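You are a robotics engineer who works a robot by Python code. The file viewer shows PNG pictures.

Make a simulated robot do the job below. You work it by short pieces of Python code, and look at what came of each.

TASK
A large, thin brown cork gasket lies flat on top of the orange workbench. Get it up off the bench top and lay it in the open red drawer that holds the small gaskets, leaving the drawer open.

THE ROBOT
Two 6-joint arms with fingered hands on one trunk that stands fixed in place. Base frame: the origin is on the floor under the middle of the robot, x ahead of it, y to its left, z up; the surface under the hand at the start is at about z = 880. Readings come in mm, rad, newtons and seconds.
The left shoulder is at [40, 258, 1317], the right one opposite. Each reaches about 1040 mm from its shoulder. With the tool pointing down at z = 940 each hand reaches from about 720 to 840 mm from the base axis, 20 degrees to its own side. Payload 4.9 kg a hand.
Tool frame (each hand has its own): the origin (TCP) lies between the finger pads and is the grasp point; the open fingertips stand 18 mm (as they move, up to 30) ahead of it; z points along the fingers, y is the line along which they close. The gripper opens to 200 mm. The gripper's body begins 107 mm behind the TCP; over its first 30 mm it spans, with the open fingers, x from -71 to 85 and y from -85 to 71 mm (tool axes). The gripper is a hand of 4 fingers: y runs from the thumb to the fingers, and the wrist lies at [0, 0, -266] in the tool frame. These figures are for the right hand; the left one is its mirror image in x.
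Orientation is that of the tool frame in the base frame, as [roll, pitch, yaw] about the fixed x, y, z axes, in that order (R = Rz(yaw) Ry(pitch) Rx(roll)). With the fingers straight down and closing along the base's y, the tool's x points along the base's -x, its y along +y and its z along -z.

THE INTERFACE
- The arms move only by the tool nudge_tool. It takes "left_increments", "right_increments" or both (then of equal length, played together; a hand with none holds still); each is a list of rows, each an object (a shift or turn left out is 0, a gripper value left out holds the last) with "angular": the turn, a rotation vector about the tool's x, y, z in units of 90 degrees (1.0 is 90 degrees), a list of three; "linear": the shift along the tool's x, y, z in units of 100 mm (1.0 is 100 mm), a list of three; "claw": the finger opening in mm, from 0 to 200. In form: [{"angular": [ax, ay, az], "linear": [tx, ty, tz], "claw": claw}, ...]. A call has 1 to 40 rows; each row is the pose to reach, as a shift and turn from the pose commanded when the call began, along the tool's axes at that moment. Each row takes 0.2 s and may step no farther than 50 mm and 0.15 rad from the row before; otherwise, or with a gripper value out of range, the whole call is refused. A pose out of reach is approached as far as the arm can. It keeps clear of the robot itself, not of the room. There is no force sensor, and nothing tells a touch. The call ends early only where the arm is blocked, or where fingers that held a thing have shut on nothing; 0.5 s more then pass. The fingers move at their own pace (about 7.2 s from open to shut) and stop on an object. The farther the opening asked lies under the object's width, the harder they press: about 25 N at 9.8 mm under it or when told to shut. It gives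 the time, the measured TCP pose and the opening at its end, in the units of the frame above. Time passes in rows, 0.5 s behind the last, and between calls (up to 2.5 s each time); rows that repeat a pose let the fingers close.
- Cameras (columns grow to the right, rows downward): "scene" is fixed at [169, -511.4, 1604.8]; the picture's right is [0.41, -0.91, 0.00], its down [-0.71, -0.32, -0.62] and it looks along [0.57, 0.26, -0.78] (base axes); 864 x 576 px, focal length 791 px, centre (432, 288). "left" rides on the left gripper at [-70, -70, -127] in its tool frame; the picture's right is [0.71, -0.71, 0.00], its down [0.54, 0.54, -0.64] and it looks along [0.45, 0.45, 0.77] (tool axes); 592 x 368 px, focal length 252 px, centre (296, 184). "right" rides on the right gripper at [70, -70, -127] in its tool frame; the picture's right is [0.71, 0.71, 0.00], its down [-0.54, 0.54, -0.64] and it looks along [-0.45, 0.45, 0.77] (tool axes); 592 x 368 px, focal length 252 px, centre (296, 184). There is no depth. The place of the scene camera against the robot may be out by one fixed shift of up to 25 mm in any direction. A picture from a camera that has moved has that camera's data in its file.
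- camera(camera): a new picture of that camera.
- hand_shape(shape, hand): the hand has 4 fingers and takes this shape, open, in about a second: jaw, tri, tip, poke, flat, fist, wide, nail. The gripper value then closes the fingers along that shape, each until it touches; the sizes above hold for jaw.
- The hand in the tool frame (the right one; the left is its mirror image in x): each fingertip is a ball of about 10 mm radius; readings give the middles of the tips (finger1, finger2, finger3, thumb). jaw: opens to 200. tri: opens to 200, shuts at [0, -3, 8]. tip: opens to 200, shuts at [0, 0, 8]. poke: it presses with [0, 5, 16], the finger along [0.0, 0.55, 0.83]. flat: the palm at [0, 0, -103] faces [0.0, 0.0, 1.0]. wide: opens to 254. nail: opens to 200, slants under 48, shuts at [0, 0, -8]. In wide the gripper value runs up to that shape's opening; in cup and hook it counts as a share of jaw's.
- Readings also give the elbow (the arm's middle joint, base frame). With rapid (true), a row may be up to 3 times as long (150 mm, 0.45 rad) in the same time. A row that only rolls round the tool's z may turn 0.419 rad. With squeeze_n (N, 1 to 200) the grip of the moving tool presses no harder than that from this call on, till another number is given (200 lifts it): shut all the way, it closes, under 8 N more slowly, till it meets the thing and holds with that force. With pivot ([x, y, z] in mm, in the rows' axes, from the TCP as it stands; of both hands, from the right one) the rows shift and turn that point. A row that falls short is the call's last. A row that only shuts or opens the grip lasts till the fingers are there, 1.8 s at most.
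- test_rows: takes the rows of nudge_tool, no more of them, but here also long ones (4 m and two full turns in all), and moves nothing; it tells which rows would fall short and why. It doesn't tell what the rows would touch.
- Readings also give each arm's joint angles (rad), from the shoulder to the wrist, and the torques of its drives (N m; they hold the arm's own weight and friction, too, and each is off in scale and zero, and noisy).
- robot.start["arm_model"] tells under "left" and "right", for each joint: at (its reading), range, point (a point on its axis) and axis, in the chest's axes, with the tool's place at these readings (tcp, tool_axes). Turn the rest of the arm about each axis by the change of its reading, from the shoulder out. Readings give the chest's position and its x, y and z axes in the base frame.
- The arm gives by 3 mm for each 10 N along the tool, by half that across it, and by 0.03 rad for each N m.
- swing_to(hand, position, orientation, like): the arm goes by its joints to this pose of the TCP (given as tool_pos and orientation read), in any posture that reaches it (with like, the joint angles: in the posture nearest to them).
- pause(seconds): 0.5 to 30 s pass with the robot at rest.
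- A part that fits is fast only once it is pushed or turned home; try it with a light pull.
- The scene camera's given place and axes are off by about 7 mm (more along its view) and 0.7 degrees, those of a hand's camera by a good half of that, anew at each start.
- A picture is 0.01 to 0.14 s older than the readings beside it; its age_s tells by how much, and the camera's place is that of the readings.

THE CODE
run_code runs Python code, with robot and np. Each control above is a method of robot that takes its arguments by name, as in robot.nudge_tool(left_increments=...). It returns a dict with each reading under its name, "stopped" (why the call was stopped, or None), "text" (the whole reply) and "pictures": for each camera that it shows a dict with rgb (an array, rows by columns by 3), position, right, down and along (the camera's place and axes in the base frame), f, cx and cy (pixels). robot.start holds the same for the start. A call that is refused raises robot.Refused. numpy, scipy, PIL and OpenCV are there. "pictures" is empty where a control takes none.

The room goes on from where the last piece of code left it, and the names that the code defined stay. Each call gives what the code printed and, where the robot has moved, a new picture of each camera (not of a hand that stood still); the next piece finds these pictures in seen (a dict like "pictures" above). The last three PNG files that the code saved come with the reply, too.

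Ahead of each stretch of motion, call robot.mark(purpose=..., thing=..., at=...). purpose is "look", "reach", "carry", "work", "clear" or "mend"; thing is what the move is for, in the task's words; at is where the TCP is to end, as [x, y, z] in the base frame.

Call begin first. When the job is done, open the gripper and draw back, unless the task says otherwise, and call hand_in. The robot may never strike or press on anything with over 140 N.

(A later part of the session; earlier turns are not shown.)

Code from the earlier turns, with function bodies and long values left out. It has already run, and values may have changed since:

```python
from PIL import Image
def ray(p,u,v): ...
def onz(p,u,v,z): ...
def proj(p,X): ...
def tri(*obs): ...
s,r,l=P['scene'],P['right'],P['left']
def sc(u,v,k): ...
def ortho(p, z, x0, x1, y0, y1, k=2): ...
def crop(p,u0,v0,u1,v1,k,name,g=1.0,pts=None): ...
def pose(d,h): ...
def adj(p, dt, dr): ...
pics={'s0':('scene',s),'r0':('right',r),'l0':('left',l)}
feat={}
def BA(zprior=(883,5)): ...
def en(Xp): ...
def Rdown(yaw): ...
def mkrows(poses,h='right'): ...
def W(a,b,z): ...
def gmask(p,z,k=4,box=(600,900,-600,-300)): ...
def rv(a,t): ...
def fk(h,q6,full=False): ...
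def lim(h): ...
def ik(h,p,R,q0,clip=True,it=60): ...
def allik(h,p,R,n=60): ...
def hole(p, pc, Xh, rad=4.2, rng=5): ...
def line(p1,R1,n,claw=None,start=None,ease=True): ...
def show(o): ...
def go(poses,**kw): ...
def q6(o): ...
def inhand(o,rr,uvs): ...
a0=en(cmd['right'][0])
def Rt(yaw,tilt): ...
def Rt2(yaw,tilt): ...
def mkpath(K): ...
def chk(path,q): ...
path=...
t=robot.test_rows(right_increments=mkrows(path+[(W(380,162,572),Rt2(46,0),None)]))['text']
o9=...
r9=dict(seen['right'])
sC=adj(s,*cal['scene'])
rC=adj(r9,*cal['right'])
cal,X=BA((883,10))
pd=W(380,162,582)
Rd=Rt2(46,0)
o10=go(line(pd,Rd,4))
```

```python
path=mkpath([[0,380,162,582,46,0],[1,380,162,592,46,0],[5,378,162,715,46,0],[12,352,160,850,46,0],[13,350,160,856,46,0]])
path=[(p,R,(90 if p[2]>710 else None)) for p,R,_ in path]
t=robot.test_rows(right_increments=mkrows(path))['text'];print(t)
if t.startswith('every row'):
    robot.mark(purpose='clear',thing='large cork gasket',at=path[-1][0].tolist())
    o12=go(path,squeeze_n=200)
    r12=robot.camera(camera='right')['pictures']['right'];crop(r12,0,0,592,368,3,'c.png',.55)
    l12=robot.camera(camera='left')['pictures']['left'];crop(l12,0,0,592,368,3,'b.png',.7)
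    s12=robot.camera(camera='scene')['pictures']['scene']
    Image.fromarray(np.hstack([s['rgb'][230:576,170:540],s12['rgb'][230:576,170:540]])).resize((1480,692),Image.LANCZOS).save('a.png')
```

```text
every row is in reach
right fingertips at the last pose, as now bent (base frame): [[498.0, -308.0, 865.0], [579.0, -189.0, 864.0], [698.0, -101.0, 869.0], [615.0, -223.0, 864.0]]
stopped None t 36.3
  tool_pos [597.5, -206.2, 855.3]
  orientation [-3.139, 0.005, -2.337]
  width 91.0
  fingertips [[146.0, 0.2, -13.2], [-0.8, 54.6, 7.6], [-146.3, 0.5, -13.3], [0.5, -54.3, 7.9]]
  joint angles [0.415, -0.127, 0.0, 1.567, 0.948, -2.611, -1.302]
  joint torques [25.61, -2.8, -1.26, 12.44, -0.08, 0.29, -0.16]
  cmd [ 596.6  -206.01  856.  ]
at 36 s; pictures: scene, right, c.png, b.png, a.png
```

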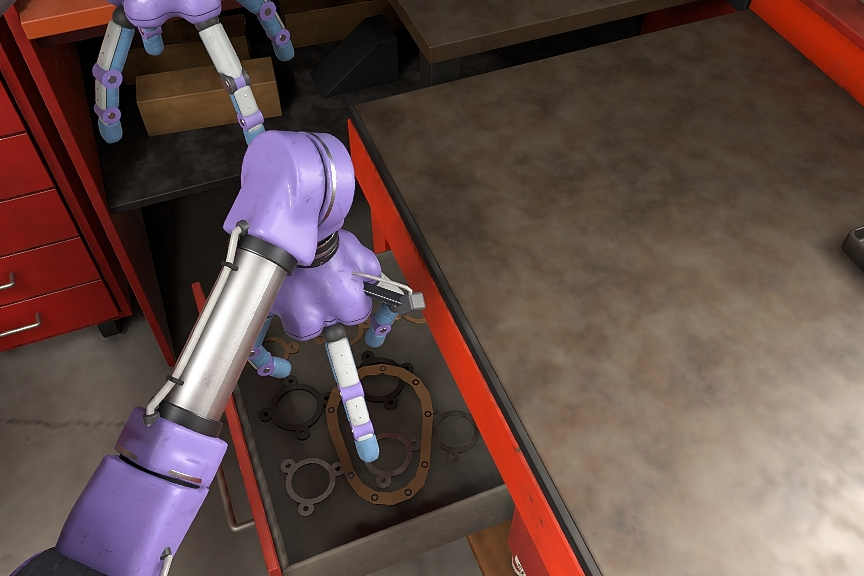

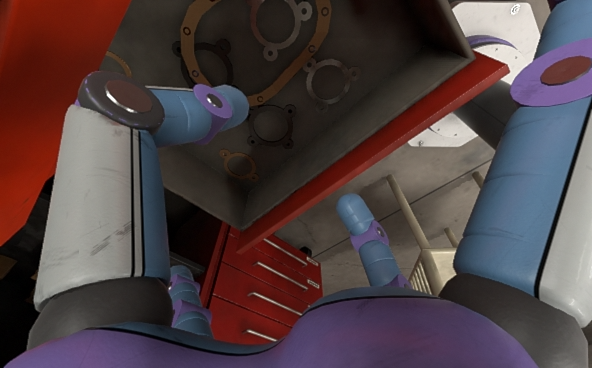

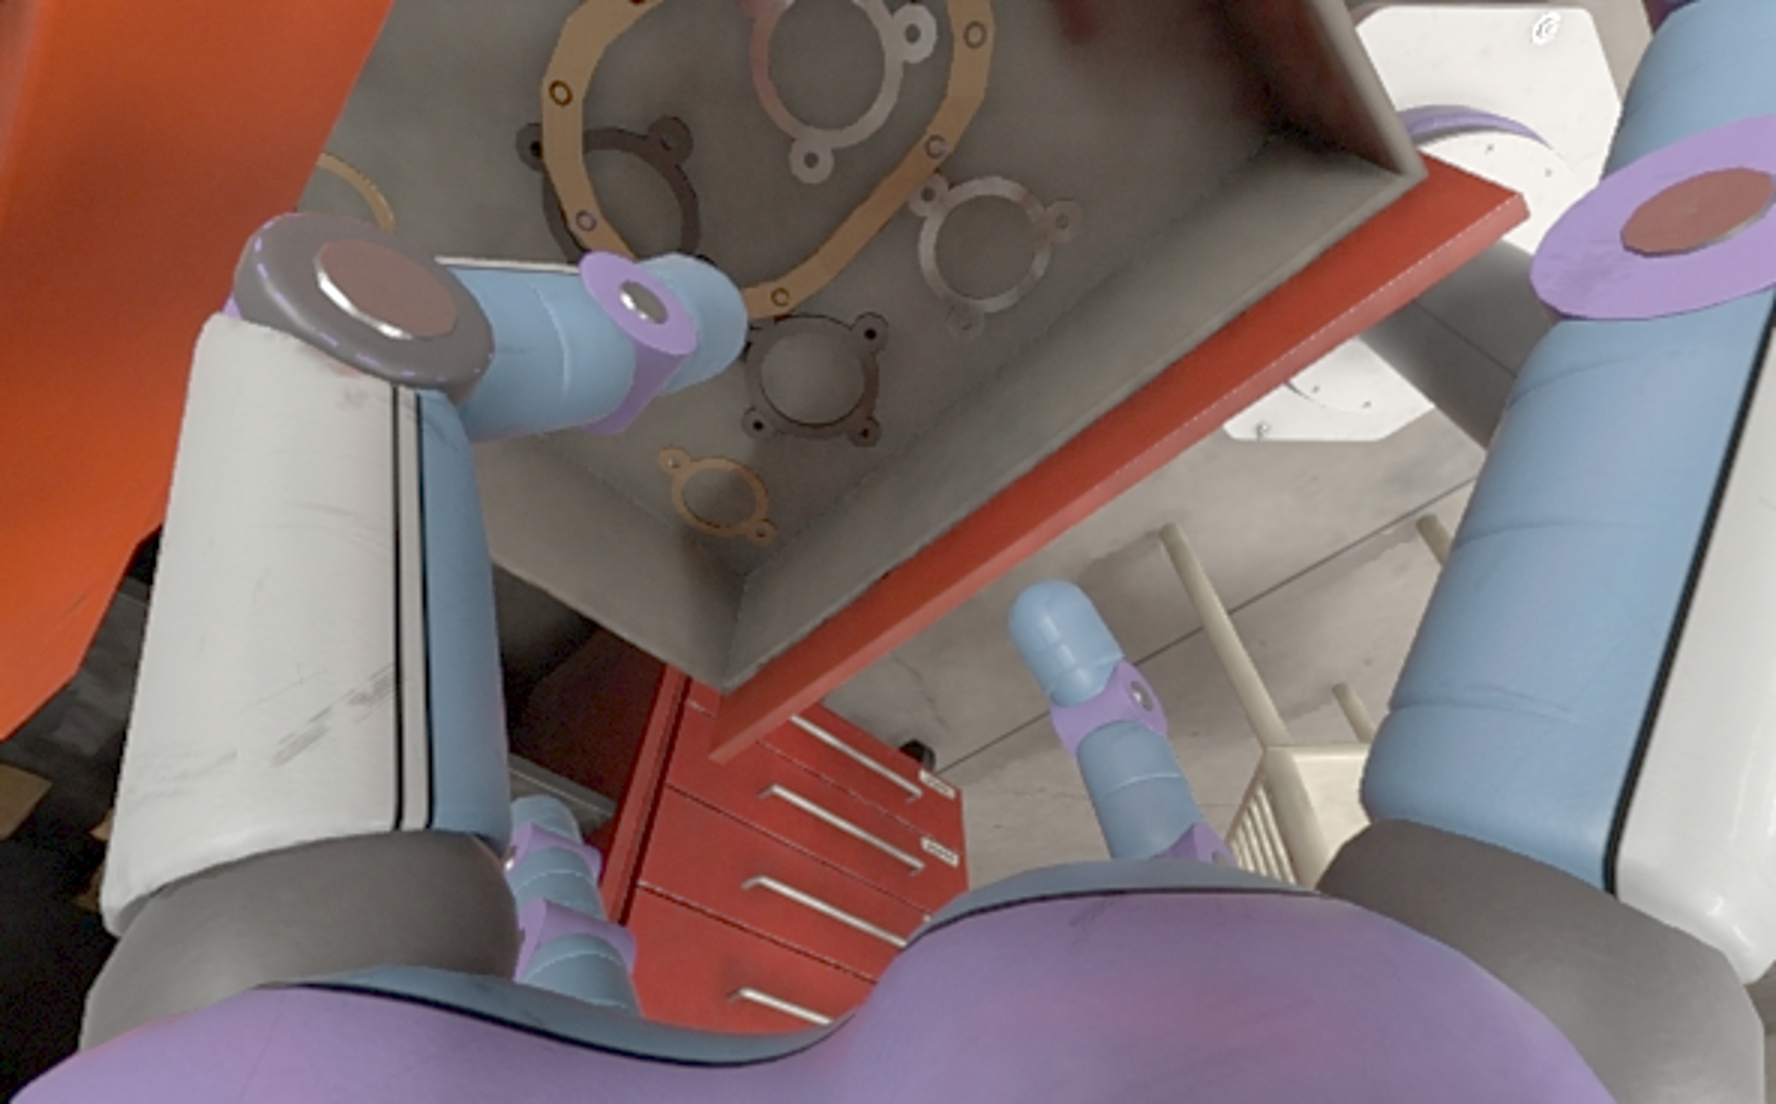

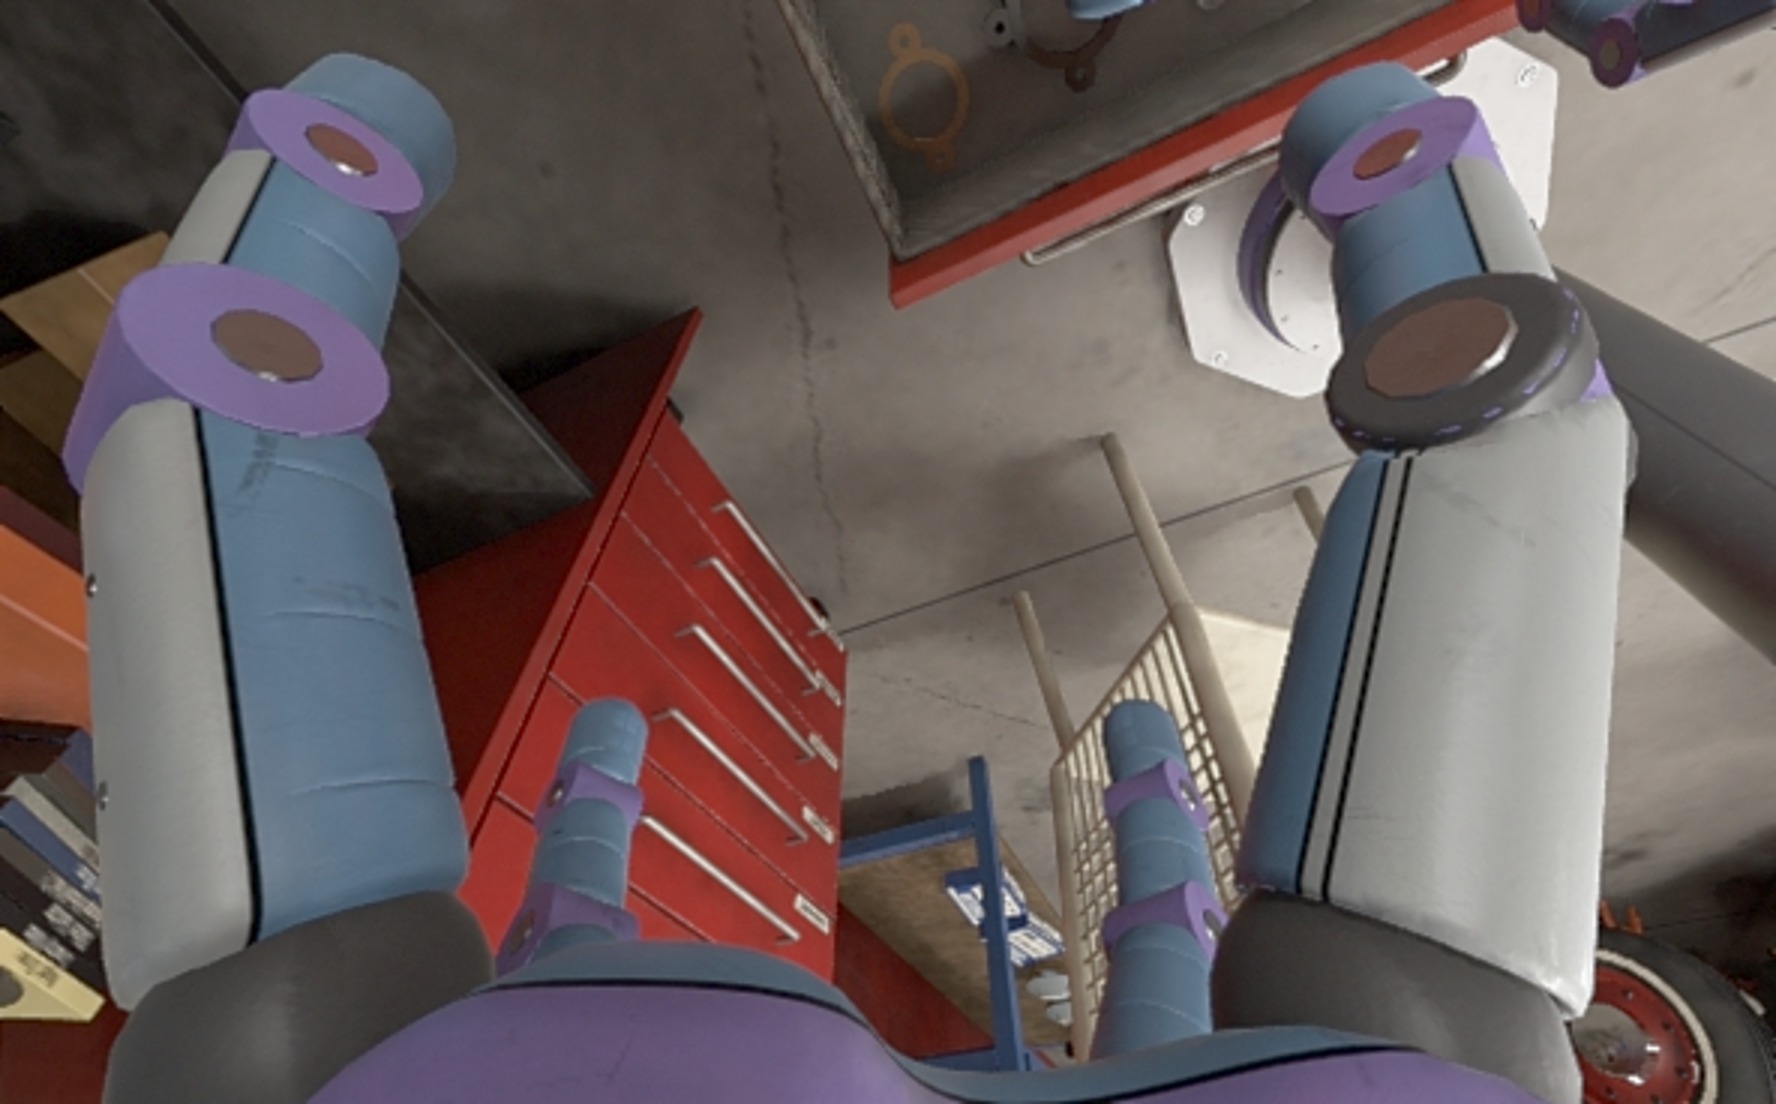

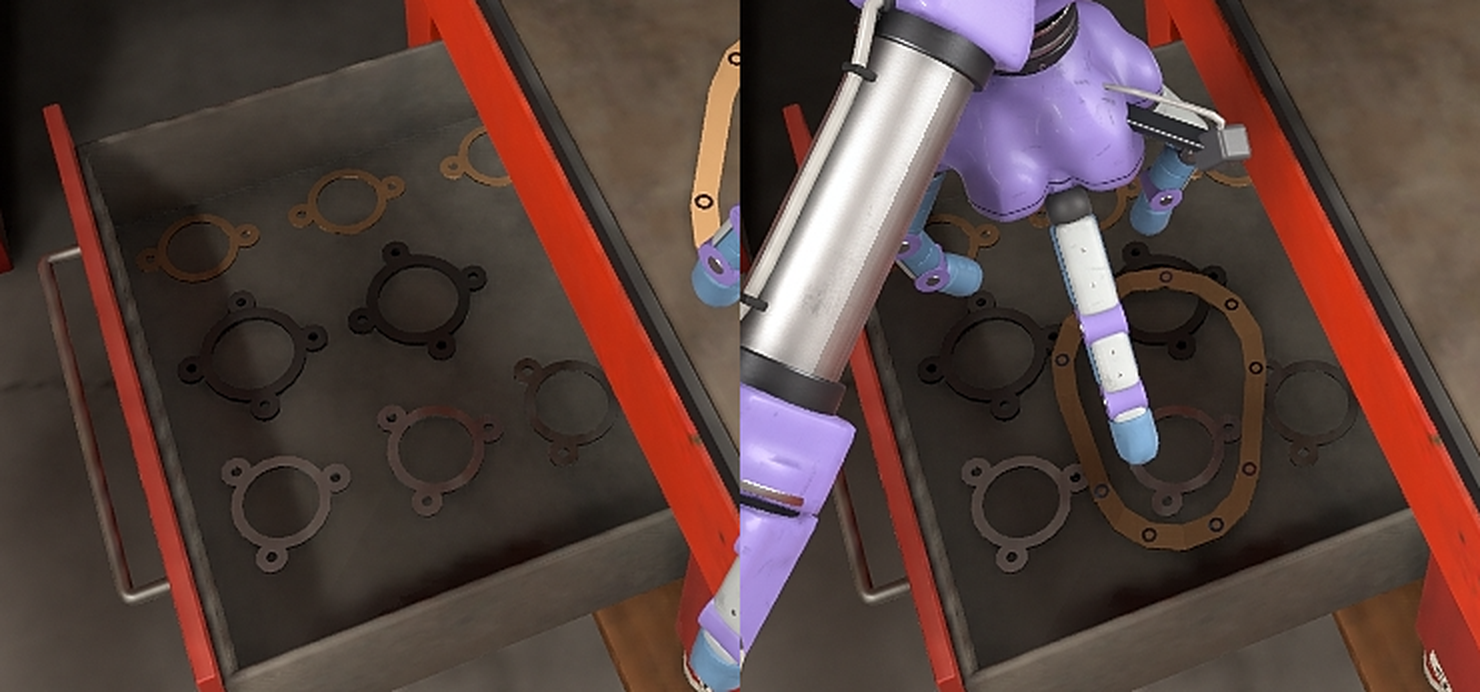

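Request:
hand_in()

```text
Handed in.
```

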